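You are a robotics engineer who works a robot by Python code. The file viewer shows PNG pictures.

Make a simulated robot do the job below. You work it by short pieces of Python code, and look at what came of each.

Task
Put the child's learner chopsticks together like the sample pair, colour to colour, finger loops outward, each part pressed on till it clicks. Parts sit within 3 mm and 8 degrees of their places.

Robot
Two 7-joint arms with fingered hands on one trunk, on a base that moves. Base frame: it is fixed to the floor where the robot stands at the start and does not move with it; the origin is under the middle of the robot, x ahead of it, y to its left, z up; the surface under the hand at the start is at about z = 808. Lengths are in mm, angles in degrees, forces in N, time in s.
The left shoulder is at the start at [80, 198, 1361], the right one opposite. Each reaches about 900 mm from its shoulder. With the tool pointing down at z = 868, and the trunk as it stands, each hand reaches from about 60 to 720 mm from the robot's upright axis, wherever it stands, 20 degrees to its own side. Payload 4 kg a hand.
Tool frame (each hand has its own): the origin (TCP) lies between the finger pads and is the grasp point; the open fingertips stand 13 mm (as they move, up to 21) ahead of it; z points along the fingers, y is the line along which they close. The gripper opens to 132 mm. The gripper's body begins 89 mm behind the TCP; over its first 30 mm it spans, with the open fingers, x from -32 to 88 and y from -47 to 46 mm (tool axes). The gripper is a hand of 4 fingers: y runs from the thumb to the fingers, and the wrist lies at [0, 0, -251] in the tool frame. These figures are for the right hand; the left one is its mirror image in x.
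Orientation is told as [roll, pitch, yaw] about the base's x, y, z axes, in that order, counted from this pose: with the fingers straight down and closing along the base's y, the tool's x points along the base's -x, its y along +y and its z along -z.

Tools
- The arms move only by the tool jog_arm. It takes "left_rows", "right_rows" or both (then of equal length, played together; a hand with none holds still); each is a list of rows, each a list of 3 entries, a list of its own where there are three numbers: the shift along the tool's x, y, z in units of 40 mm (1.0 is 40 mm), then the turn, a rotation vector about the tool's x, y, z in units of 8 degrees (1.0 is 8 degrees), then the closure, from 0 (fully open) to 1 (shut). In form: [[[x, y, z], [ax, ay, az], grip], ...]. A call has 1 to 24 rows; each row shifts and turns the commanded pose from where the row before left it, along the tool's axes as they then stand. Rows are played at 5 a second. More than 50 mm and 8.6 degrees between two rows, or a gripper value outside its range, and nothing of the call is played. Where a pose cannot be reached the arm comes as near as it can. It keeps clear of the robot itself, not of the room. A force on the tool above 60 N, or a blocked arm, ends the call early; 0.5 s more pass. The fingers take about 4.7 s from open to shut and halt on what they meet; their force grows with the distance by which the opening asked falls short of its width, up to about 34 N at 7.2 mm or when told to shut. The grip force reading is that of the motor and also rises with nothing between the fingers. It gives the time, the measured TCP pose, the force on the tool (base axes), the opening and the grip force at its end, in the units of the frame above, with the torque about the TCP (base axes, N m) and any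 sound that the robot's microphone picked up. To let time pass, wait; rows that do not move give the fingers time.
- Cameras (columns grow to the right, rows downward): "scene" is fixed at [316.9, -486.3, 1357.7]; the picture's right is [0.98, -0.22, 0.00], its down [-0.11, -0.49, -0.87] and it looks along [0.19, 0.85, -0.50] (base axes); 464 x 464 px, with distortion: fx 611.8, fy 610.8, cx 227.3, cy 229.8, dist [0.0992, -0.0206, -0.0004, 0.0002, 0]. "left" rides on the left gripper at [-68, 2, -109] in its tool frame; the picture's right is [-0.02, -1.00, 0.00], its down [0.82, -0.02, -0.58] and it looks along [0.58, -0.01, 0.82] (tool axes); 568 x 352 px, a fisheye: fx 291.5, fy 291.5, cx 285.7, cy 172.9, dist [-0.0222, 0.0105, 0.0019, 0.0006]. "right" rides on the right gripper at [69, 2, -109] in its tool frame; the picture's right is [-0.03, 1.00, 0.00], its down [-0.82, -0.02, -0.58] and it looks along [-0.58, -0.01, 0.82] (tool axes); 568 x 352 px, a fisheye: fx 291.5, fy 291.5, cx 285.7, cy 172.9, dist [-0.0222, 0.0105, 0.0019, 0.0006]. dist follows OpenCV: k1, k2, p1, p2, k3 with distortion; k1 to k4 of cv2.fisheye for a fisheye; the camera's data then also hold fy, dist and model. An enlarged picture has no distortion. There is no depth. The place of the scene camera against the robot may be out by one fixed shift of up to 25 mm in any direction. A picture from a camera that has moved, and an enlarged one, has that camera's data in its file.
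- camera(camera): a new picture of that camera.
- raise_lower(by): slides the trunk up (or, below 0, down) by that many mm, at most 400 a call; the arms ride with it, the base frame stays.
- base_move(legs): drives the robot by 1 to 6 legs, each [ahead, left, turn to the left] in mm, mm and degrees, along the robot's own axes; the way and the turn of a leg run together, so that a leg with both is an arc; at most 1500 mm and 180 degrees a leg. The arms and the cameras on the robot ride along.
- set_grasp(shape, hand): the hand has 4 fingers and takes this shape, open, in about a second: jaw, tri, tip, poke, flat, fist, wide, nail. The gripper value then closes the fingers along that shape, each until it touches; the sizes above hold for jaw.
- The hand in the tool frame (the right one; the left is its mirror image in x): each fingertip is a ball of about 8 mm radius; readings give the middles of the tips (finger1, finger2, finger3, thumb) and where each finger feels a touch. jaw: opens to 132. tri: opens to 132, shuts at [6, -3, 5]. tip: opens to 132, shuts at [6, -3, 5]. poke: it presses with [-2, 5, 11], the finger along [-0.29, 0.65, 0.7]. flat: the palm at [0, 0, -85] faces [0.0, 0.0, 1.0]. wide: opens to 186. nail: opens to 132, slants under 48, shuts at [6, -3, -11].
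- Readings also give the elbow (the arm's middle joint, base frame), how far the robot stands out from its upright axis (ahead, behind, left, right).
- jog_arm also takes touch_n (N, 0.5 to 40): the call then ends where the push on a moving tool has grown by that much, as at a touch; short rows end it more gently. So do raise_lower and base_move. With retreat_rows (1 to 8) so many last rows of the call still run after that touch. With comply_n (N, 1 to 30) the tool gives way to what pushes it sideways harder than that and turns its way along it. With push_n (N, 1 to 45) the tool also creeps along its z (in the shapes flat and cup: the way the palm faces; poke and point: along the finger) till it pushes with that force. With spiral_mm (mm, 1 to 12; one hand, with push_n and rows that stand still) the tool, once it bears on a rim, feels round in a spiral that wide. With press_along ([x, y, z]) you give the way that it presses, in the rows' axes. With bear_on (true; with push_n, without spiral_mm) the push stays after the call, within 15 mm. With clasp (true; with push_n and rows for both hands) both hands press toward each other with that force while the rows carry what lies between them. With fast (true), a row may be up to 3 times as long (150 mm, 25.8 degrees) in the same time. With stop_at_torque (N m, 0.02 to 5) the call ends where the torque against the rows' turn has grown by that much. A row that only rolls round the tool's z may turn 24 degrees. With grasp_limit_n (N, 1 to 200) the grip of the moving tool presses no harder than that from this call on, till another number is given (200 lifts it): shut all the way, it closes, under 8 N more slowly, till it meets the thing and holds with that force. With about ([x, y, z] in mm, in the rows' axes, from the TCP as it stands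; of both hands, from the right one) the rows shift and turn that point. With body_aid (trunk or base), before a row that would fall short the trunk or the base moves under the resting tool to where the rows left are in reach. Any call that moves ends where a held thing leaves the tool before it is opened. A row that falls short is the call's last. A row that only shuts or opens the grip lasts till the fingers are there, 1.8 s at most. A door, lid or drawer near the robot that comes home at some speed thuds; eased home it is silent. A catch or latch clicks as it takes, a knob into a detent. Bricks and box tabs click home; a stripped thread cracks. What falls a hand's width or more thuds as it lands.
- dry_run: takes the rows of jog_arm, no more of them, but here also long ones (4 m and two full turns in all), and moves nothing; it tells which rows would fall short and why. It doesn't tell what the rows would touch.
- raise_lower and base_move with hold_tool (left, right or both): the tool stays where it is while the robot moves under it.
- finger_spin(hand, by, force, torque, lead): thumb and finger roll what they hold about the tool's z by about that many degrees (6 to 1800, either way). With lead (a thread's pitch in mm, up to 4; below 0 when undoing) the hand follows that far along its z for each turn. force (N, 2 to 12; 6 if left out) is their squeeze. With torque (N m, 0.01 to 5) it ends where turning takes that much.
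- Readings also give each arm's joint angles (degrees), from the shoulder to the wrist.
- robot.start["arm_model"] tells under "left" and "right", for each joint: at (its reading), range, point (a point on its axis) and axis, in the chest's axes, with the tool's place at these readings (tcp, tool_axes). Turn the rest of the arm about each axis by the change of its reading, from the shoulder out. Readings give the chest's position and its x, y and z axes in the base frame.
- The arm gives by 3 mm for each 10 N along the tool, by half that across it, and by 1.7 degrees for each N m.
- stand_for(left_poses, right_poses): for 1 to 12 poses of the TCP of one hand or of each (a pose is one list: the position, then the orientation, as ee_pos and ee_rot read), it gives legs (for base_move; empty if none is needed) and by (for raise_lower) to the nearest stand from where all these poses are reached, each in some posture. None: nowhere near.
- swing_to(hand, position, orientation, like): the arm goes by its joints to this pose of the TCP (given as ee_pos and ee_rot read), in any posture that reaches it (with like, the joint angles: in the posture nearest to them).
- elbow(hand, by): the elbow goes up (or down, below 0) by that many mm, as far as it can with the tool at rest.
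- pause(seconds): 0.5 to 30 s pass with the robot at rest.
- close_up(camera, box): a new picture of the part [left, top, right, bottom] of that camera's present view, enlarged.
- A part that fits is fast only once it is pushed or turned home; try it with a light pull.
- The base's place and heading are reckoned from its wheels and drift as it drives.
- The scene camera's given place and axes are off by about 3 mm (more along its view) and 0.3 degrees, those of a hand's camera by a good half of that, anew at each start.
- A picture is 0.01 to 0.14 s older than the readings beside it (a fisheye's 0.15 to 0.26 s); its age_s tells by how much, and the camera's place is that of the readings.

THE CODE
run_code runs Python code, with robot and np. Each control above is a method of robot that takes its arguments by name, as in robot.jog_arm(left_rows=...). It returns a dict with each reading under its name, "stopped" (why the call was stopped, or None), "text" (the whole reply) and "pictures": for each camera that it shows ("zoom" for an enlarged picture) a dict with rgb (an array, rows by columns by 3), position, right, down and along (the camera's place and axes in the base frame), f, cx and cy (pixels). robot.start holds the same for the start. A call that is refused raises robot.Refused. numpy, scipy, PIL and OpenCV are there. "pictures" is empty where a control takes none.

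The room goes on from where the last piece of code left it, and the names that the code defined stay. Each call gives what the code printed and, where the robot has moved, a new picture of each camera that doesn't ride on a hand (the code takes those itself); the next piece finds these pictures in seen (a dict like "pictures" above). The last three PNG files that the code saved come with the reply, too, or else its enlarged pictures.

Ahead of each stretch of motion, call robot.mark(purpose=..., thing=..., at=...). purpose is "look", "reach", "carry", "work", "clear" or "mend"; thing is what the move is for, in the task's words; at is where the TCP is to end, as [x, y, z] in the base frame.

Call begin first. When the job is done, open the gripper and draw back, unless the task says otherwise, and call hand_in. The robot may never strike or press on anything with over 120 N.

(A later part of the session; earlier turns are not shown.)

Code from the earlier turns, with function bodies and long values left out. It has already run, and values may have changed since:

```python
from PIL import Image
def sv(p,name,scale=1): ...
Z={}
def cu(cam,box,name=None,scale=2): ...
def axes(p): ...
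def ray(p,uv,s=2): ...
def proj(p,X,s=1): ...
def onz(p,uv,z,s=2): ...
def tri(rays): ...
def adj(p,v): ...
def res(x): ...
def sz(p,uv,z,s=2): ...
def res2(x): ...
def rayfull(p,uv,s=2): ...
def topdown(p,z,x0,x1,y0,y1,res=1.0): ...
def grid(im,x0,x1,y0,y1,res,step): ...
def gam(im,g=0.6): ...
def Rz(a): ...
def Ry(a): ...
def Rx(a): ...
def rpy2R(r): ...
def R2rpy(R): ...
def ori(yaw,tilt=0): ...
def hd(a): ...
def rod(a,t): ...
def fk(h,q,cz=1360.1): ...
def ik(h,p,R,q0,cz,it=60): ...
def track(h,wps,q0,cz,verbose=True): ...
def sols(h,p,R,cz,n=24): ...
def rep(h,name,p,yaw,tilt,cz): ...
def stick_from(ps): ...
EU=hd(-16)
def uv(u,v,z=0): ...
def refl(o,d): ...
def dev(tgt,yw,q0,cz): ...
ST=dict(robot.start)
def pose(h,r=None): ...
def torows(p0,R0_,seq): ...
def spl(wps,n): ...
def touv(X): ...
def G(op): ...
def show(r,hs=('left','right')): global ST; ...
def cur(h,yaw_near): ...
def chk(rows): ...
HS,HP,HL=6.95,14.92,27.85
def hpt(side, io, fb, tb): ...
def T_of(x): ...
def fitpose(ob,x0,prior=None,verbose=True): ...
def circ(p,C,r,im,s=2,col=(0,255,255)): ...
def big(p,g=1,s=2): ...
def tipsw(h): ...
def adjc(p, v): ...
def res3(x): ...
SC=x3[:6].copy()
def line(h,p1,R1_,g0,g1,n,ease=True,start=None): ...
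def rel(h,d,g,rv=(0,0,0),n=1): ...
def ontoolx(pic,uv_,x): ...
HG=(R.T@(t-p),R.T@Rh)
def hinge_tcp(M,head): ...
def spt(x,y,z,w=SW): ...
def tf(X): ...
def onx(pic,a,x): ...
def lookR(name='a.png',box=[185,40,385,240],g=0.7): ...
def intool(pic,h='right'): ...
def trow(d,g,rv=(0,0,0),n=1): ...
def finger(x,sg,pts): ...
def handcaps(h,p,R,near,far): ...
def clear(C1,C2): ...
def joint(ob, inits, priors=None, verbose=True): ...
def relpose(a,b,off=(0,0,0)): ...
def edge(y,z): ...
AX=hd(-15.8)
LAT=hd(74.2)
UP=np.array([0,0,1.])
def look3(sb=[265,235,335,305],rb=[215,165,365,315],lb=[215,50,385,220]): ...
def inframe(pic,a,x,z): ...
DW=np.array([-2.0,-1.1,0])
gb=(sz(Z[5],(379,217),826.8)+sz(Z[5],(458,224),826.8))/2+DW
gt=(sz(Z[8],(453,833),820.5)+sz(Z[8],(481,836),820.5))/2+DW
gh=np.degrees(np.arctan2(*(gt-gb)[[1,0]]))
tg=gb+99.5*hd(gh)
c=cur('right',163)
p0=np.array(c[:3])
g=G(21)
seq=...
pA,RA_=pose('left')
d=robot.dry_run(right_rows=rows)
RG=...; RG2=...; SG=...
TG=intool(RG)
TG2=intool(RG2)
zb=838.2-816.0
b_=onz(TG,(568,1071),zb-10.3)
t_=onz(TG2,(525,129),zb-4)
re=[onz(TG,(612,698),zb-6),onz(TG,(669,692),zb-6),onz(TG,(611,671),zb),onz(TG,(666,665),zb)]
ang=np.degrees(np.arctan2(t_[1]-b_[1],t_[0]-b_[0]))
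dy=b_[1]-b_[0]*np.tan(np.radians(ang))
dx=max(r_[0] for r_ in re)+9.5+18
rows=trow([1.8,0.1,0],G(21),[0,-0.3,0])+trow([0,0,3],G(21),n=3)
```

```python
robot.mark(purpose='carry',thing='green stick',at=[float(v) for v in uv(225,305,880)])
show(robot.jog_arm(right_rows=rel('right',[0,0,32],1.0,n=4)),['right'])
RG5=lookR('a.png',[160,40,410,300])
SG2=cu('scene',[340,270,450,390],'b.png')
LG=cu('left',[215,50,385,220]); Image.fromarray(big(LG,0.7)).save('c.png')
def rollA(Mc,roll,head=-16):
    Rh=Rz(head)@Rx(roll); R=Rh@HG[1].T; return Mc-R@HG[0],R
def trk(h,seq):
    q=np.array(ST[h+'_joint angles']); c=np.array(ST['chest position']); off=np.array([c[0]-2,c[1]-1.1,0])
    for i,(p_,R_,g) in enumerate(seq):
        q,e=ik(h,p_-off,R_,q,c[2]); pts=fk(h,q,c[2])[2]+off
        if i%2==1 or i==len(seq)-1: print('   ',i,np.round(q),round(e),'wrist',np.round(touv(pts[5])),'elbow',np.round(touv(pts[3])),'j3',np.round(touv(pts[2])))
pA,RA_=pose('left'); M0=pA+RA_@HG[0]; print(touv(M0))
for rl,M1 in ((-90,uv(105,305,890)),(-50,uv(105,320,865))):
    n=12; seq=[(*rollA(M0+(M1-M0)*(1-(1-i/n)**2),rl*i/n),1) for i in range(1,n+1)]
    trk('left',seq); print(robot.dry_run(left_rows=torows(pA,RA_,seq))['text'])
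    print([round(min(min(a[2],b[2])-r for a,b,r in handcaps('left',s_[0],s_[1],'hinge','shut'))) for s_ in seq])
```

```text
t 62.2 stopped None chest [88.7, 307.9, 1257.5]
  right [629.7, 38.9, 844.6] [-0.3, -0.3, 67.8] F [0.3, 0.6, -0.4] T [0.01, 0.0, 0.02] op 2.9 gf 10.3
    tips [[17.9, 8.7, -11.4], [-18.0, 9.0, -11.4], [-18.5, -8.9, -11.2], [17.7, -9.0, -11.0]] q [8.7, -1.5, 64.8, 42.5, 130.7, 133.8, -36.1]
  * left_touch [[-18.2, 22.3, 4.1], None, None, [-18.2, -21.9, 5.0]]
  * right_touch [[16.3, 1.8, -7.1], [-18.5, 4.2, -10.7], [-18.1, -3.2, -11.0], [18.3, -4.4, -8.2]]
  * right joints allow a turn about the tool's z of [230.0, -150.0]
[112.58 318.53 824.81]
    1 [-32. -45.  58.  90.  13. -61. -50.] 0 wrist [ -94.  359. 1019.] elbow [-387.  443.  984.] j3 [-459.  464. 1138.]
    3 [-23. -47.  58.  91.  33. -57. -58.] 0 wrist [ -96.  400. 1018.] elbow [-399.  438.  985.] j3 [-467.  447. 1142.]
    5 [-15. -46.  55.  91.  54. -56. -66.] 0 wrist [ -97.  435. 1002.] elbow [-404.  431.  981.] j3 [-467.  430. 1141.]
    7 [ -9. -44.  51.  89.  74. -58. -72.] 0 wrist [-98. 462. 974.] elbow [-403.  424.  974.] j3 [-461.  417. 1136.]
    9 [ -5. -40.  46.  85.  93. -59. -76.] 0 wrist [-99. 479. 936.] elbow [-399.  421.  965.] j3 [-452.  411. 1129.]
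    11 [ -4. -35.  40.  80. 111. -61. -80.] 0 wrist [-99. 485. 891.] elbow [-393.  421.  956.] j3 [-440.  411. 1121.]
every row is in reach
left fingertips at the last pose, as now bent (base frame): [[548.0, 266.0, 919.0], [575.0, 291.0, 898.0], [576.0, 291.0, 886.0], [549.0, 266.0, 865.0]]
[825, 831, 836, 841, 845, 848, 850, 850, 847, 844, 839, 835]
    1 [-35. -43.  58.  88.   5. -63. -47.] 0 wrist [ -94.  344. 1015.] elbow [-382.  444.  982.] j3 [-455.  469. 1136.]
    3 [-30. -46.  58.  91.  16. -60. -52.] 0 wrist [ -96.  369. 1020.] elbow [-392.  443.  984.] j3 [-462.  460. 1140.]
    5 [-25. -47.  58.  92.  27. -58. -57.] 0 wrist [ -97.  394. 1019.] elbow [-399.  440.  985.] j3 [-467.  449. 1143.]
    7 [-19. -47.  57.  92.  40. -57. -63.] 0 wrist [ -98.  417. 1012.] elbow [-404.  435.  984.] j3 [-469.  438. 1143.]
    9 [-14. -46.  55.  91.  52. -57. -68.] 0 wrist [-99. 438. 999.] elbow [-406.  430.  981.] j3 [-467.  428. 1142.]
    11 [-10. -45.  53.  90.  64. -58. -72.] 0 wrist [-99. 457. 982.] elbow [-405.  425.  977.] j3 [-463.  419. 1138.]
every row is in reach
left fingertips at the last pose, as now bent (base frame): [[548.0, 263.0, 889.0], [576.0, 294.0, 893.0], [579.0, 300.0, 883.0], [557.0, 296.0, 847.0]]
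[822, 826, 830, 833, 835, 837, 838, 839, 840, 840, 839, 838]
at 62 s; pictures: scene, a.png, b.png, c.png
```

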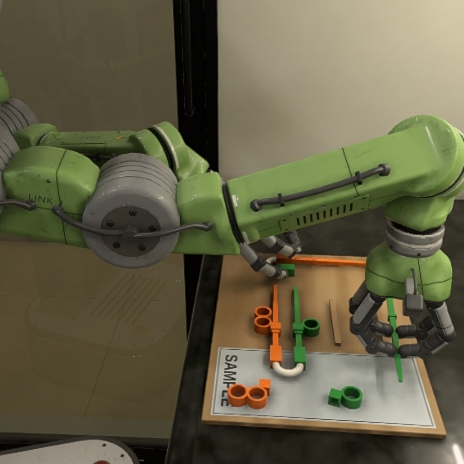

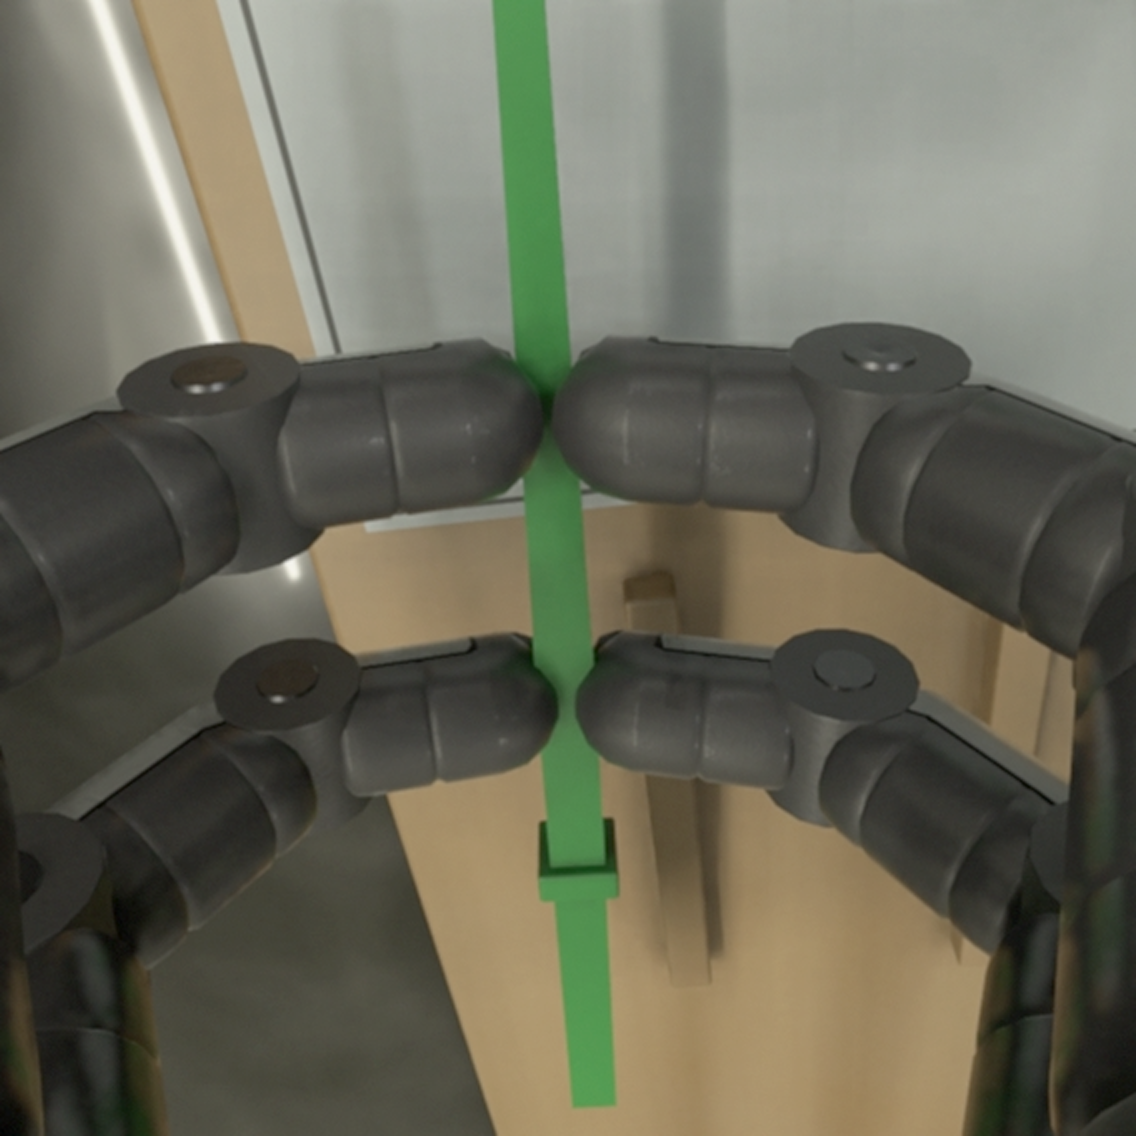

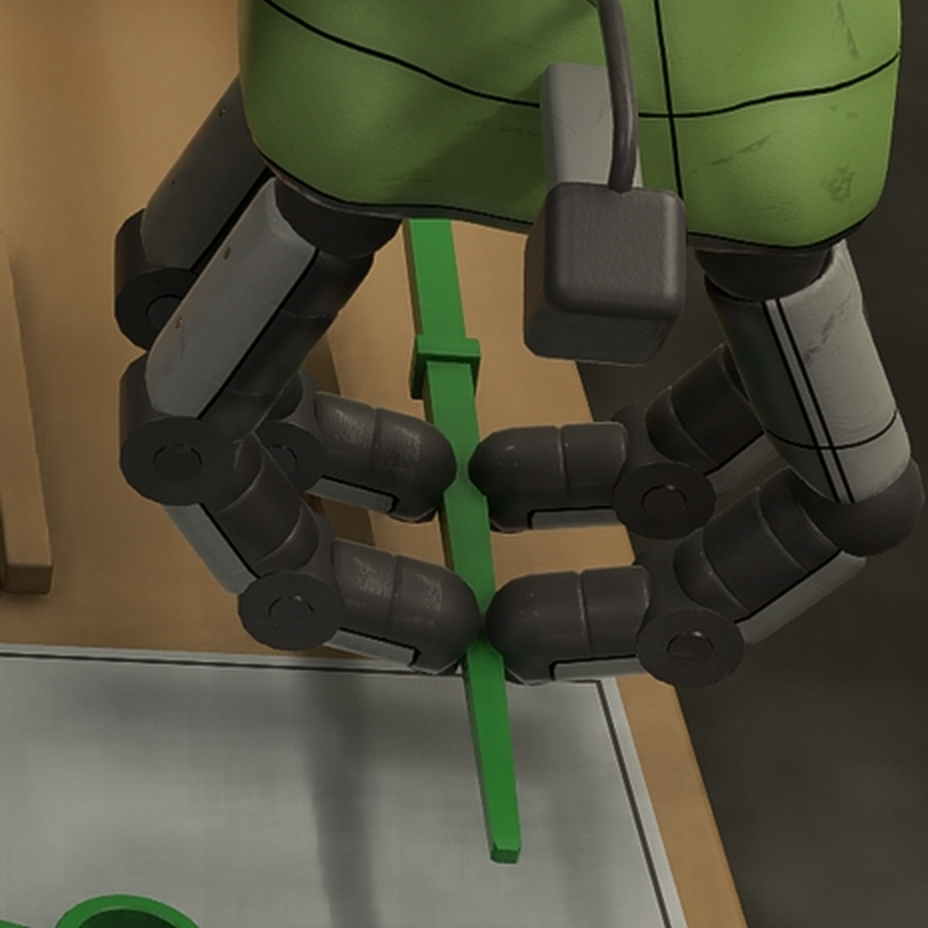

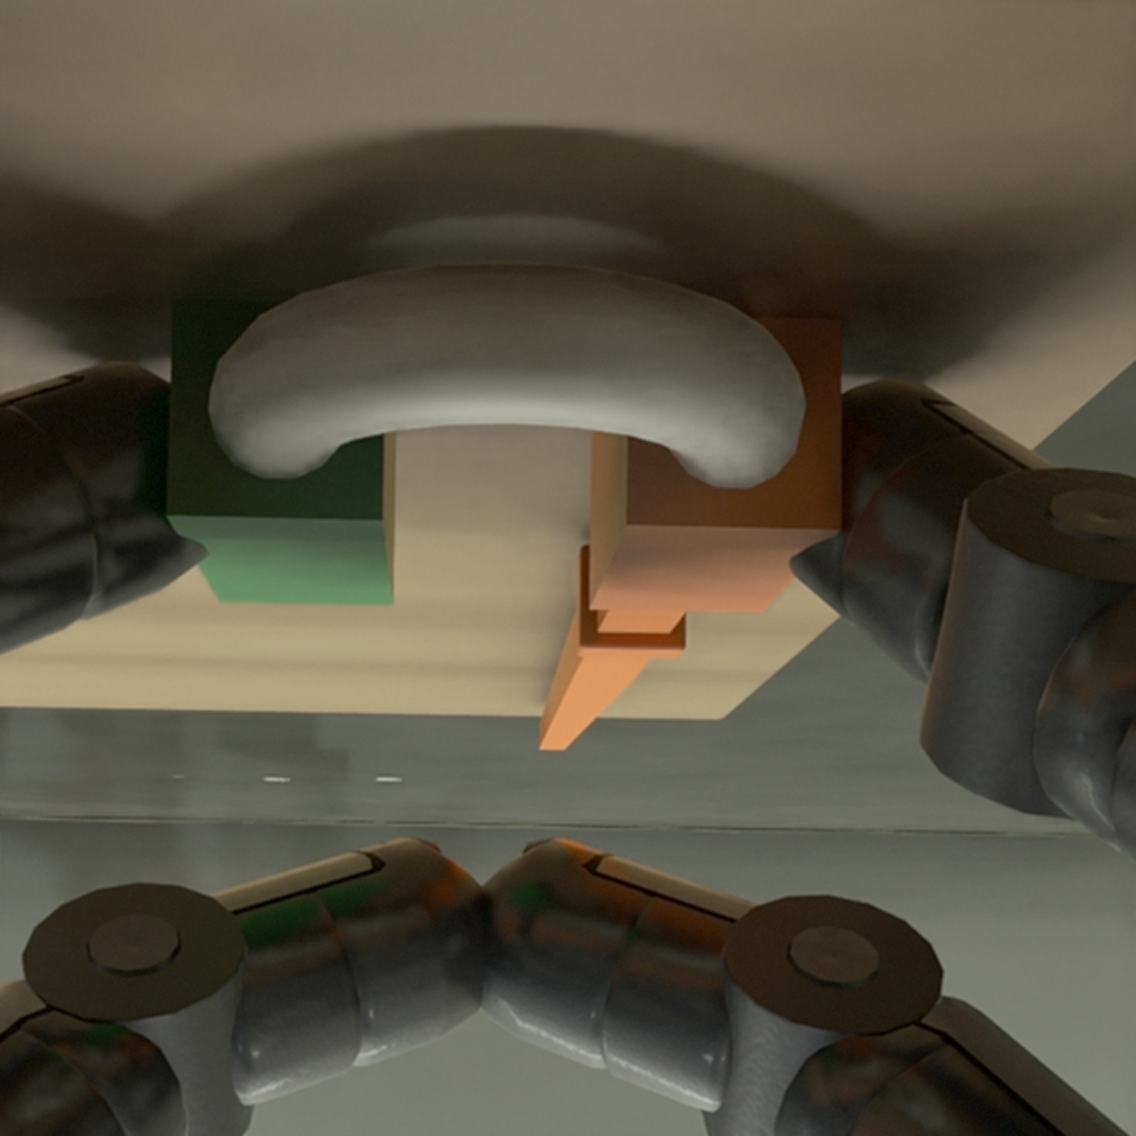

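```python
M1=uv(105,290,890); n=14
seqA=[(*rollA(M0+(M1-M0)*np.array([i/n,i/n,1-(1-i/n)**2]),-90*(i/n)**1.1),1) for i in range(1,n+1)]
preB=M1+125*EU+[0,0,HP-7.5]
c=cur('right',68)
seqB=spl([c+[1],[*uv(228,150,890),90,-0.5,1],[*uv(232,250,903),145,-1.5,1],[*preB,162.9,-1.5,1]],n)
ost=lambda a:[(a[0]+a[1]@(HG[0]+HG[1]@[0,HP,0]),a[0]+a[1]@(HG[0]+HG[1]@[71,HP,0]),5),(a[0]+a[1]@(HG[0]+HG[1]@[71,HP,0]),a[0]+a[1]@(HG[0]+HG[1]@[142,HP,0]),4)]
print([clear(handcaps('left',a[0],a[1],'hinge','shut')+ost(a),handcaps('right',b[0],b[1],'nail','nail')+[(b[0]+b[1]@[-100,0,-9],b[0]+b[1]@[0,0,-7],5)])[0] for a,b in zip(seqA,seqB)])
rB=torows(*pose('right'),seqB); rA=torows(*pose('left'),seqA); chk(rB); chk(rA)
d=robot.dry_run(left_rows=rA,right_rows=rB); print(d['text'])
if 'fall short' not in d['text']:
    robot.mark(purpose='carry',thing='green stick to the green socket of the hinge',at=[float(v) for v in preB])
    show(robot.jog_arm(left_rows=rA,right_rows=rB))
    LH,RH,SH_=look3(sb=[265,205,345,285],rb=[245,235,345,335],lb=[225,65,355,195])
```

```text
[106.5, 97.6, 88.7, 77.8, 67.7, 59.6, 52.5, 46.3, 40.7, 35.7, 31.5, 27.2, 22.4, 18.8]
n 14 max step 21.5 mm 6.8 deg
n 14 max step 9.1 mm 7.0 deg
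every row is in reach
left fingertips at the last pose, as now bent (base frame): [[544.0, 252.0, 919.0], [571.0, 277.0, 898.0], [572.0, 276.0, 886.0], [545.0, 252.0, 865.0]]
right fingertips at the last pose, as now bent (base frame): [[696.0, 197.0, 908.0], [662.0, 207.0, 907.0], [667.0, 224.0, 907.0], [701.0, 213.0, 909.0]]
t 66.1 stopped None chest [90.0, 307.7, 1257.6]
  left [556.9, 266.7, 893.0] [90.1, 0.1, -146.2] F [0.0, 0.0, -0.2] T [0.0, -0.02, -0.02] op 31.2 gf 15.3
    tips [[-18.4, 24.6, 5.1], [17.7, 6.1, -1.7], [17.6, -6.2, 0.7], [-18.4, -27.0, 4.5]] q [-6.7, -34.9, 37.6, 82.6, 109.5, -57.8, -81.0]
  right [682.6, 210.7, 896.3] [-0.1, 1.3, 162.9] F [0.3, 0.2, -0.3] T [0.01, -0.01, -0.01] op 2.3 gf 10.0
    tips [[17.9, 8.7, -11.4], [-18.0, 9.0, -11.4], [-18.5, -8.9, -11.2], [17.7, -9.0, -11.0]] q [-11.5, 14.4, 69.1, 20.1, 133.7, 128.1, -107.5]
  * left_touch [[-18.2, 21.0, 4.9], None, None, [-17.6, -21.6, 4.6]]
  * right_touch [[16.1, 2.5, -7.5], [-19.0, 3.6, -11.0], [-17.8, -2.6, -11.1], [18.9, -3.7, -8.1]]
  * left joints allow a turn about the tool's z of [90.0, -270.0]
  * right joints allow a turn about the tool's z of [300.0, -70.0]
at 66 s; pictures: scene, a.png, b.png, c.png
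```

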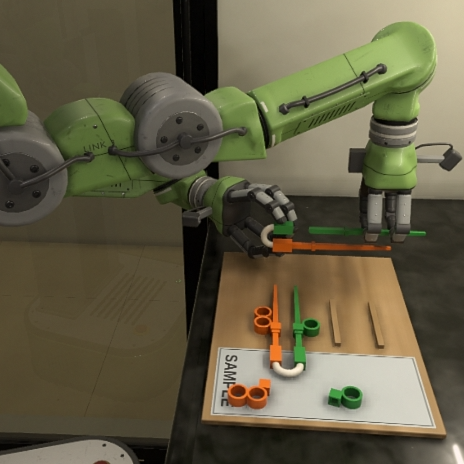

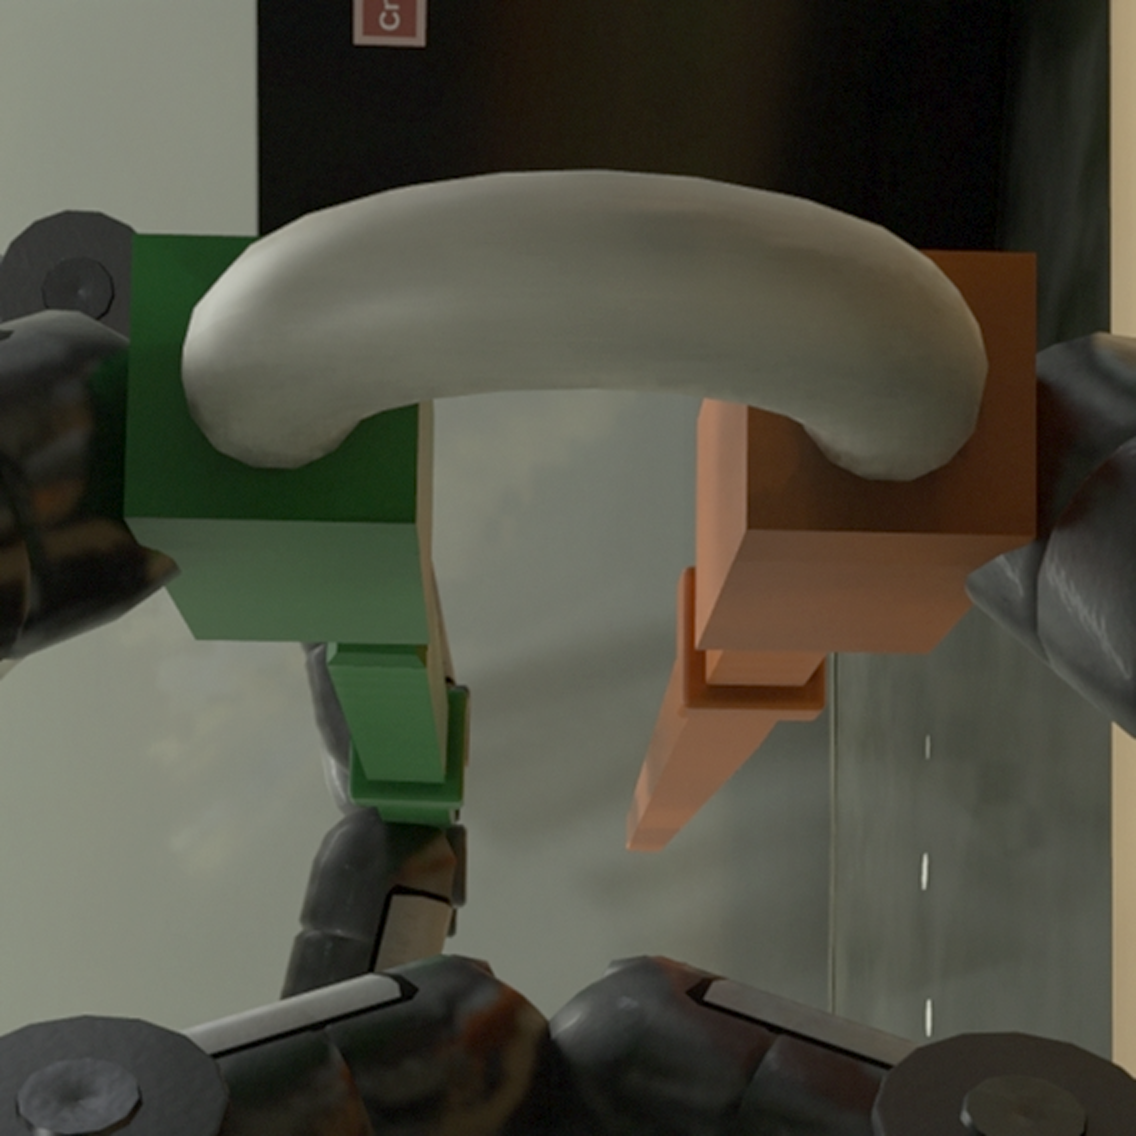

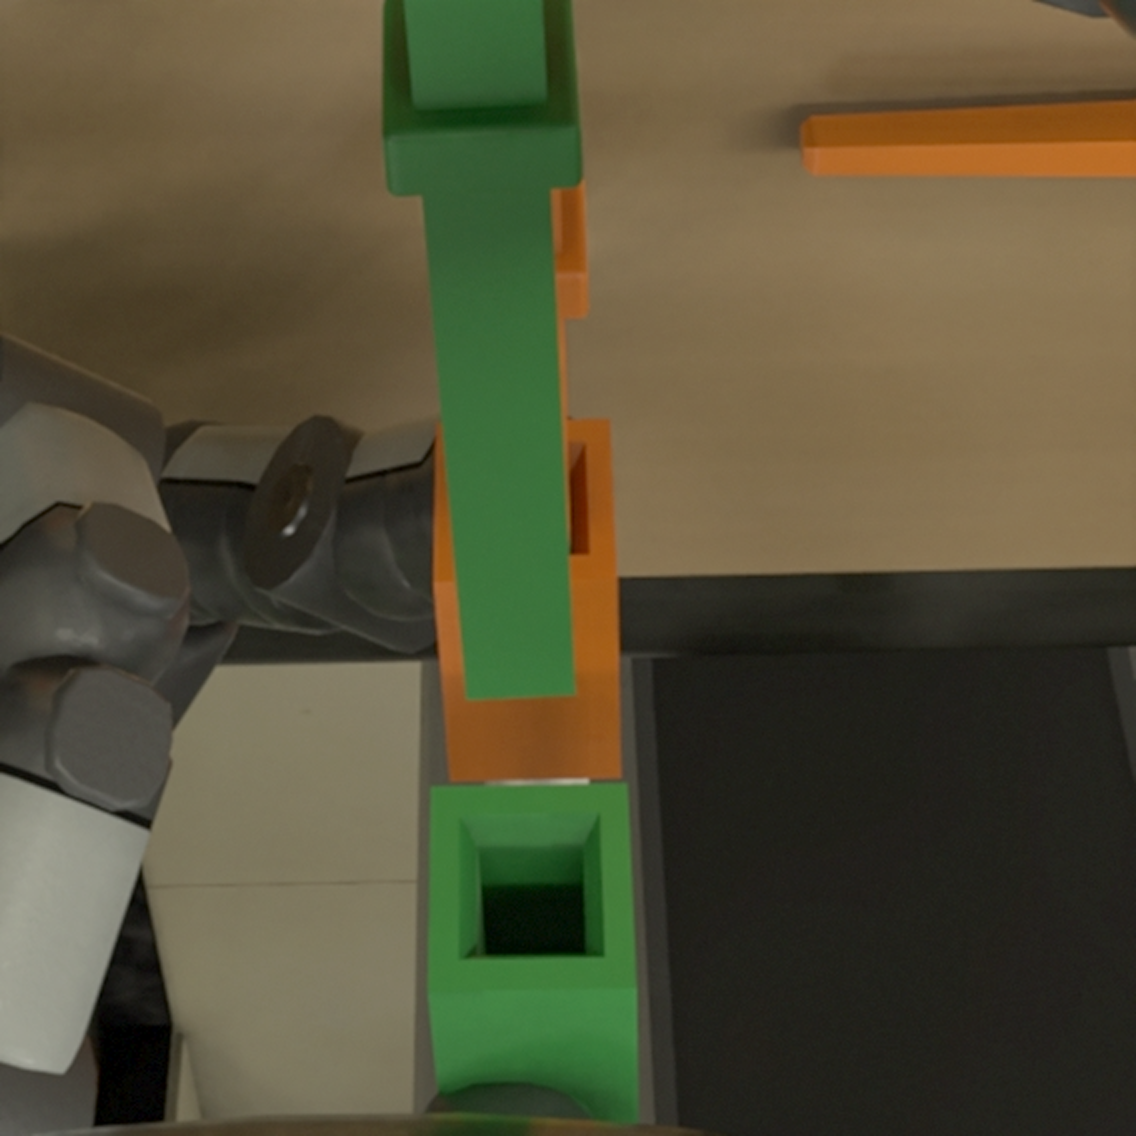

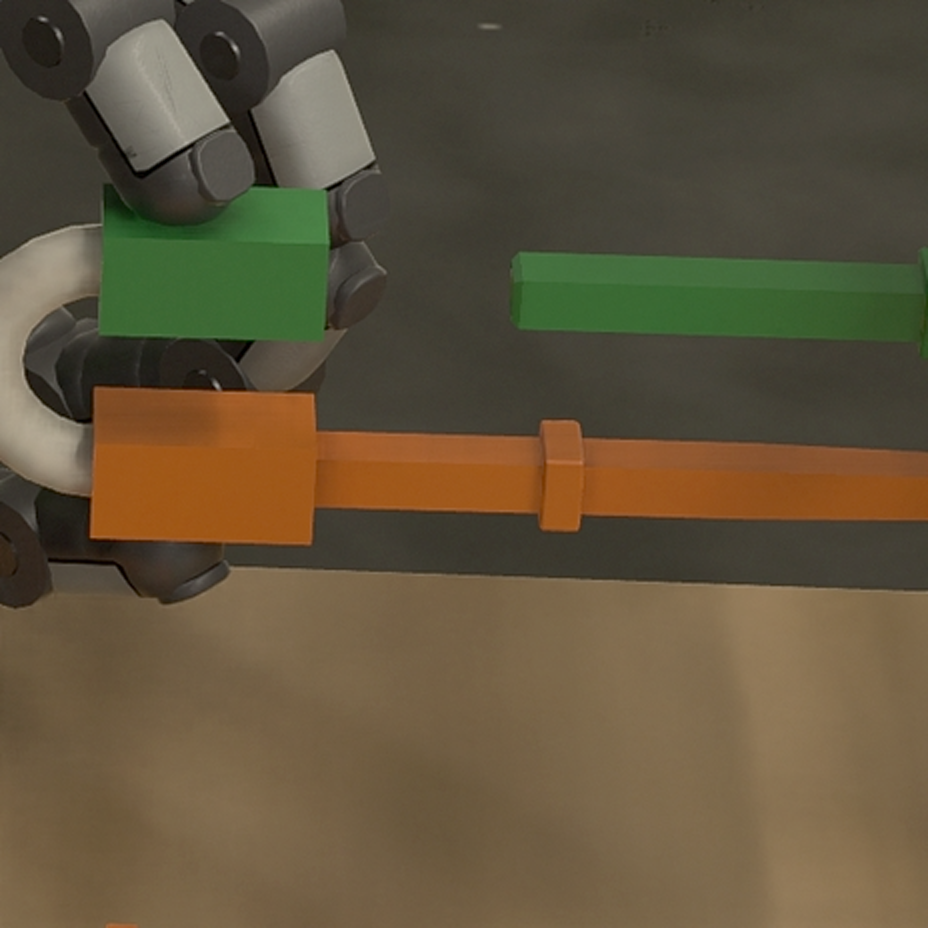

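```python
ob=[('l',LH,'h',hpt(-1,1,1,-1),(133,234)),('l',LH,'h',hpt(-1,1,1,1),(125,516)),('l',LH,'h',hpt(-1,-1,1,1),(415,523)),('l',LH,'h',hpt(-1,1,0,1),(196,638)),('l',LH,'h',hpt(-1,-1,0,1),(428,644)),
('l',LH,'h',hpt(1,1,1,-1),(1036,253)),('l',LH,'h',hpt(1,1,1,1),(1036,536)),('l',LH,'h',hpt(1,-1,1,1),(747,529)),('l',LH,'h',hpt(1,1,0,1),(931,654)),('l',LH,'h',hpt(1,-1,0,1),(698,649)),
('r',RH,'h',hpt(-1,-1,0,1),(433,787)),('r',RH,'h',hpt(-1,-1,0,-1),(627,783)),('r',RH,'h',hpt(-1,1,0,1),(428,994)),('r',RH,'h',hpt(-1,1,0,-1),(636,990)),('r',RH,'h',hpt(1,1,0,-1),(609,420)),('r',RH,'h',hpt(1,-1,1,1),(450,781)),('r',RH,'h',hpt(1,-1,1,-1),(621,778)),
('s',SH_,'h',hpt(-1,1,0,-1),(328,244)),('s',SH_,'h',hpt(-1,-1,0,-1),(325,341)),('s',SH_,'h',hpt(-1,-1,1,-1),(100,334)),('s',SH_,'h',hpt(-1,1,0,1),(324,190)),('s',SH_,'h',hpt(1,-1,1,1),(95,387)),('s',SH_,'h',hpt(1,-1,0,1),(313,394)),('s',SH_,'h',hpt(1,1,0,-1),(312,545)),('s',SH_,'h',hpt(1,1,1,-1),(90,538)),
('l',LH,'k',spt(0,1,1),(329,667)),('l',LH,'k',spt(0,1,-1),(427,668)),('l',LH,'k',spt(50,1,1),(365,779)),('l',LH,'k',spt(50,1,-1),(444,781)),
('r',RH,'k',spt(0,1,1),(467,700)),('r',RH,'k',spt(0,-1,1),(575,696)),('r',RH,'k',edge(1,1),(422,200)),('r',RH,'k',edge(-1,1),(551,195)),
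('s',SH_,'k',spt(0,1,1),(520,252)),('s',SH_,'k',spt(0,-1,-1),(519,329)),('s',SH_,'k',edge(1,1),(910,264)),('s',SH_,'k',edge(-1,-1),(910,341))]
J=joint(ob,{'h':[*M1,-90,0,-16],'k':[*(M1+15*UP+24*EU),0,0,-16]})
print(relpose(J['h'],J['k'],(0,-HP,0)))
th,Rh=T_of(J['h']); tk,Rk=T_of(J['k'])
print('orange collar',(onz(adj(SH_,SC),(541,463),878)-onz(adj(SH_,SC),(317,460),878))@Rh[:,0])
```

```text
cams [[1.11, 1.03, 0.54, 0.01, -0.04, -0.0], [-1.7, 0.97, -2.01, 0.02, 0.08, -0.02], [1.42, -1.22, 1.87, -0.02, -0.14, -0.05]]
res/sigma [0.2 0.4 0.3 0.7 0.9 0.5 0.4 0.5 1.  0.7 1.4 1.  1.2 1.  0.3 0.7 0.4 0.6 1.2 0.3 1.  0.5 0.5 0.9 0.7 1.3 1.  0.8 0.5 1.1 0.4 0.2 0.6 0.1 0.2 0.3 0.3]
h [564.64 244.86 892.02 -90.04  -0.21 -16.16]
k [588.13 238.06 904.32   0.29  -0.06 -15.76]
[24.5   2.71 -0.01 90.33 -0.4   0.15]
orange collar 28.392520595568
at 66 s; pictures: none, as the robot has not moved
```

```python
AX2=Rh[:,0]; p0=pose('right')[0]
robot.mark(purpose='work',thing='green stick into the green socket of the hinge',at=[float(v) for v in p0-46*AX2+2.7*UP])
rows=rel('right',-15*AX2+2.7*UP,1,n=3)+rel('right',-21*AX2,1,n=7)
show(robot.jog_arm(right_rows=rows,touch_n=4))
LH2,RH2,SH2=look3(sb=[265,195,385,315],rb=[215,185,365,335],lb=[225,65,355,195])
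```

```text
t 68.9 stopped stopped in row 10 (right hand): the force on the tool changed by as much as was asked; the commanded pose now lies on the row's line, as far along as the tool got chest [89.9, 307.6, 1257.6]
  left [555.9, 266.9, 891.3] [90.1, 0.1, -146.2] F [-1.4, 0.6, -0.1] T [-0.03, -0.01, -0.04] op 31.9 gf 24.0
    tips [[-17.8, 26.8, 5.1], [18.1, 4.4, -1.1], [17.9, -4.4, -1.2], [-18.4, -27.0, 4.5]] q [-6.6, -35.0, 37.4, 82.6, 109.7, -57.9, -81.2]
  right [650.7, 222.0, 899.1] [-0.1, 1.3, 163.0] F [0.6, -1.0, -1.2] T [0.04, 0.01, 0.04] op 2.2 gf 10.2
    tips [[17.9, 8.7, -11.4], [-18.0, 9.0, -11.4], [-18.5, -8.9, -11.2], [17.7, -9.0, -11.0]] q [-13.4, 4.5, 77.8, 23.3, 131.3, 131.7, -108.0]
  * left_touch [[-17.7, 22.0, 4.9], None, None, [-18.2, -22.5, 4.8]]
  * right_touch [[15.9, 1.7, -6.9], [-18.7, 4.5, -10.9], [-18.0, -3.5, -10.8], [20.1, -4.0, -7.6]]
  * right joints allow a turn about the tool's z of [300.0, -70.0]
  * stopped in row 10 (right hand) the force on the tool changed by as much as was asked; the commanded pose now lies on the row's line, as far along as the tool got
at 69 s; pictures: scene, a.png, b.png, c.png
```

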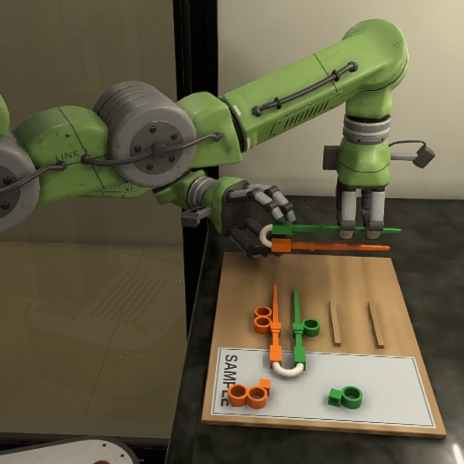

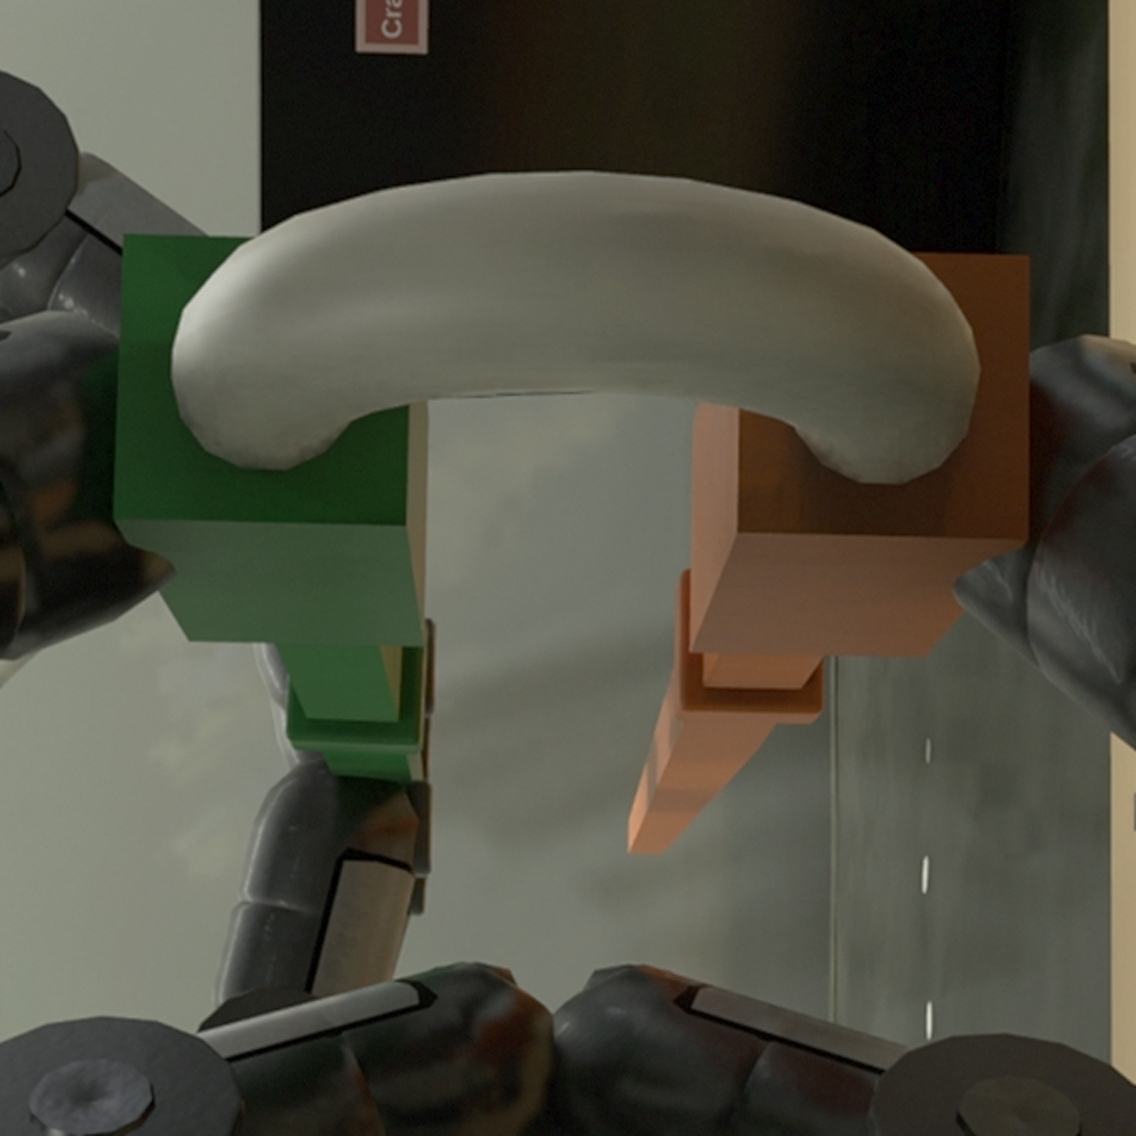

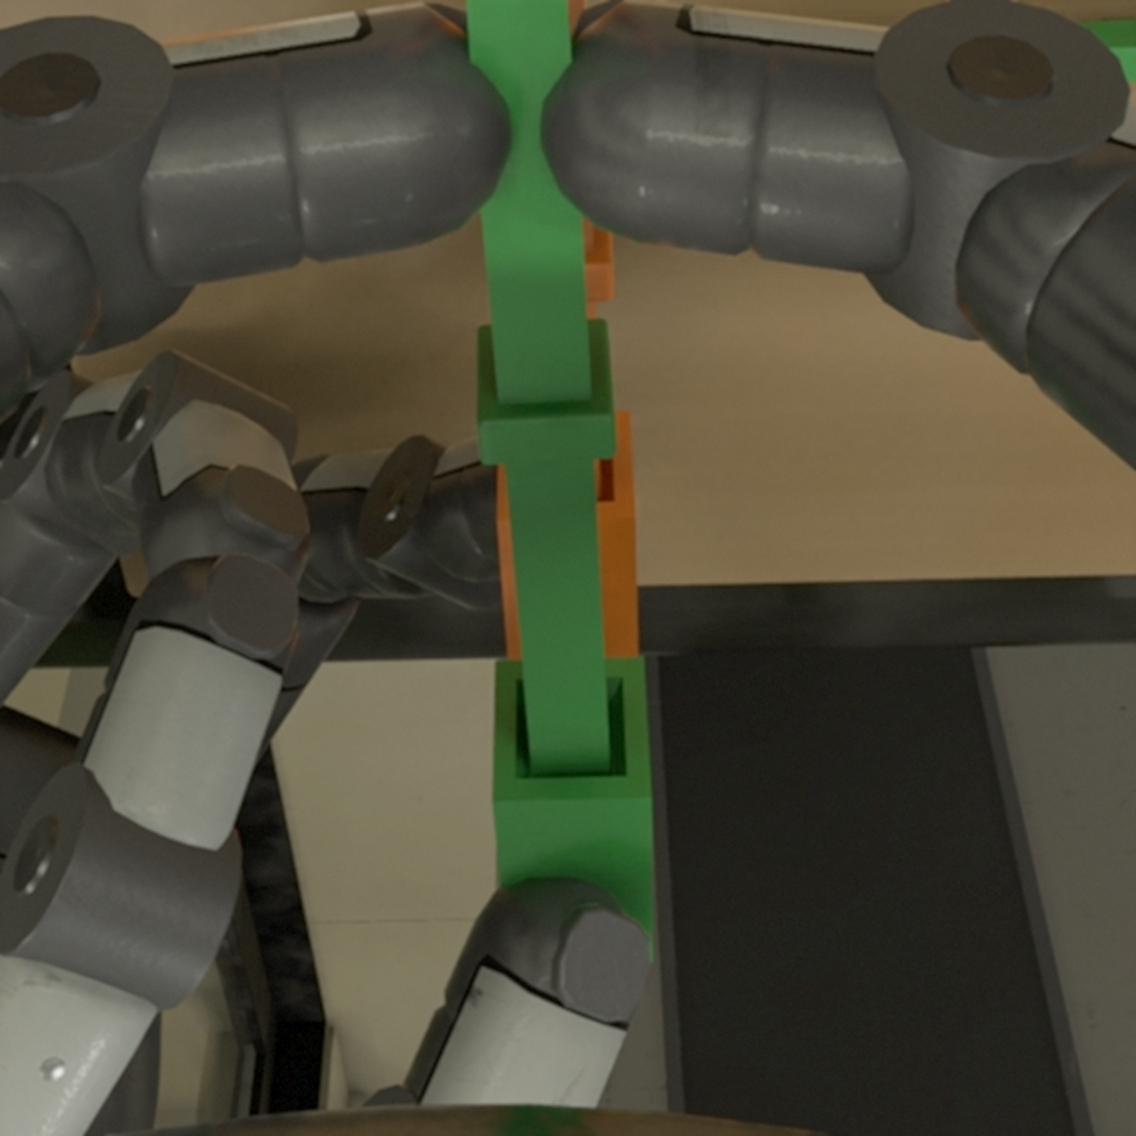

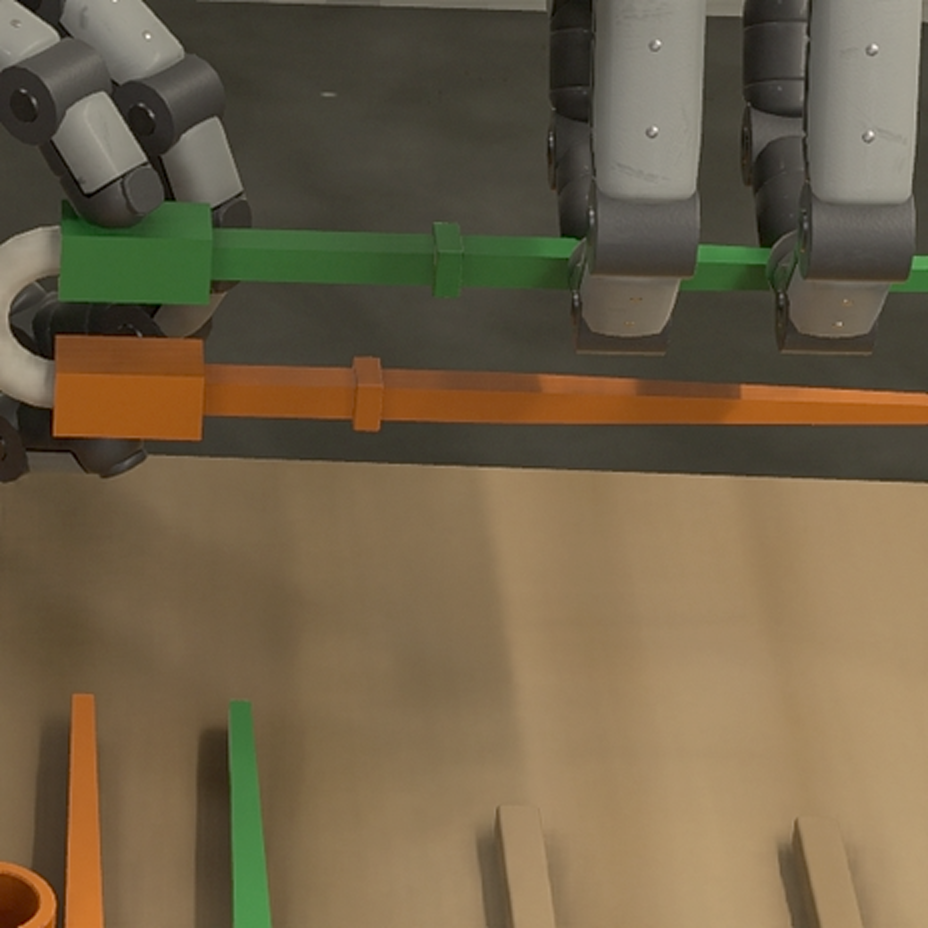

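```python
rows=rel('right',-21.5*AX2,1,n=11)
show(robot.jog_arm(right_rows=rows,touch_n=15,grasp_limit_n=18))
LH2,RH2,SH2=look3(sb=[265,195,385,315],rb=[185,90,385,320],lb=[225,65,355,195])
```

```text
t 71.4 stopped None chest [89.7, 307.6, 1257.6]
  left [551.9, 267.3, 891.4] [90.1, 0.2, -146.6] F [-10.2, 4.3, 0.8] T [-0.12, -0.17, -0.15] op 32.1 gf 33.9
    tips [[-17.8, 26.8, 5.1], [18.1, 4.8, -2.4], [18.3, -5.2, -2.7], [-17.5, -25.7, 4.3]] q [-6.2, -35.2, 37.2, 82.8, 110.3, -58.9, -81.4]
  right [631.7, 224.6, 901.3] [-0.1, 1.9, 163.0] F [10.3, -4.8, -0.5] T [-0.02, -0.04, 0.06] op 1.7 gf 18.5
    tips [[17.9, 8.7, -11.4], [-18.0, 9.0, -11.4], [-18.1, -8.3, -10.9], [19.6, -8.7, -11.7]] q [-14.6, -1.3, 82.2, 25.8, 130.2, 132.8, -107.7]
  * left_touch [[-17.6, 23.5, 5.6], None, None, [-18.0, -21.3, 3.6]]
  * right_touch [[15.6, 2.3, -6.4], [-18.9, 3.0, -10.2], [-18.7, -2.9, -8.9], [20.0, -3.4, -6.5]]
  * right joints allow a turn about the tool's z of [300.0, -70.0]
  * heard snap
at 71 s; pictures: scene, a.png, b.png, c.png
```

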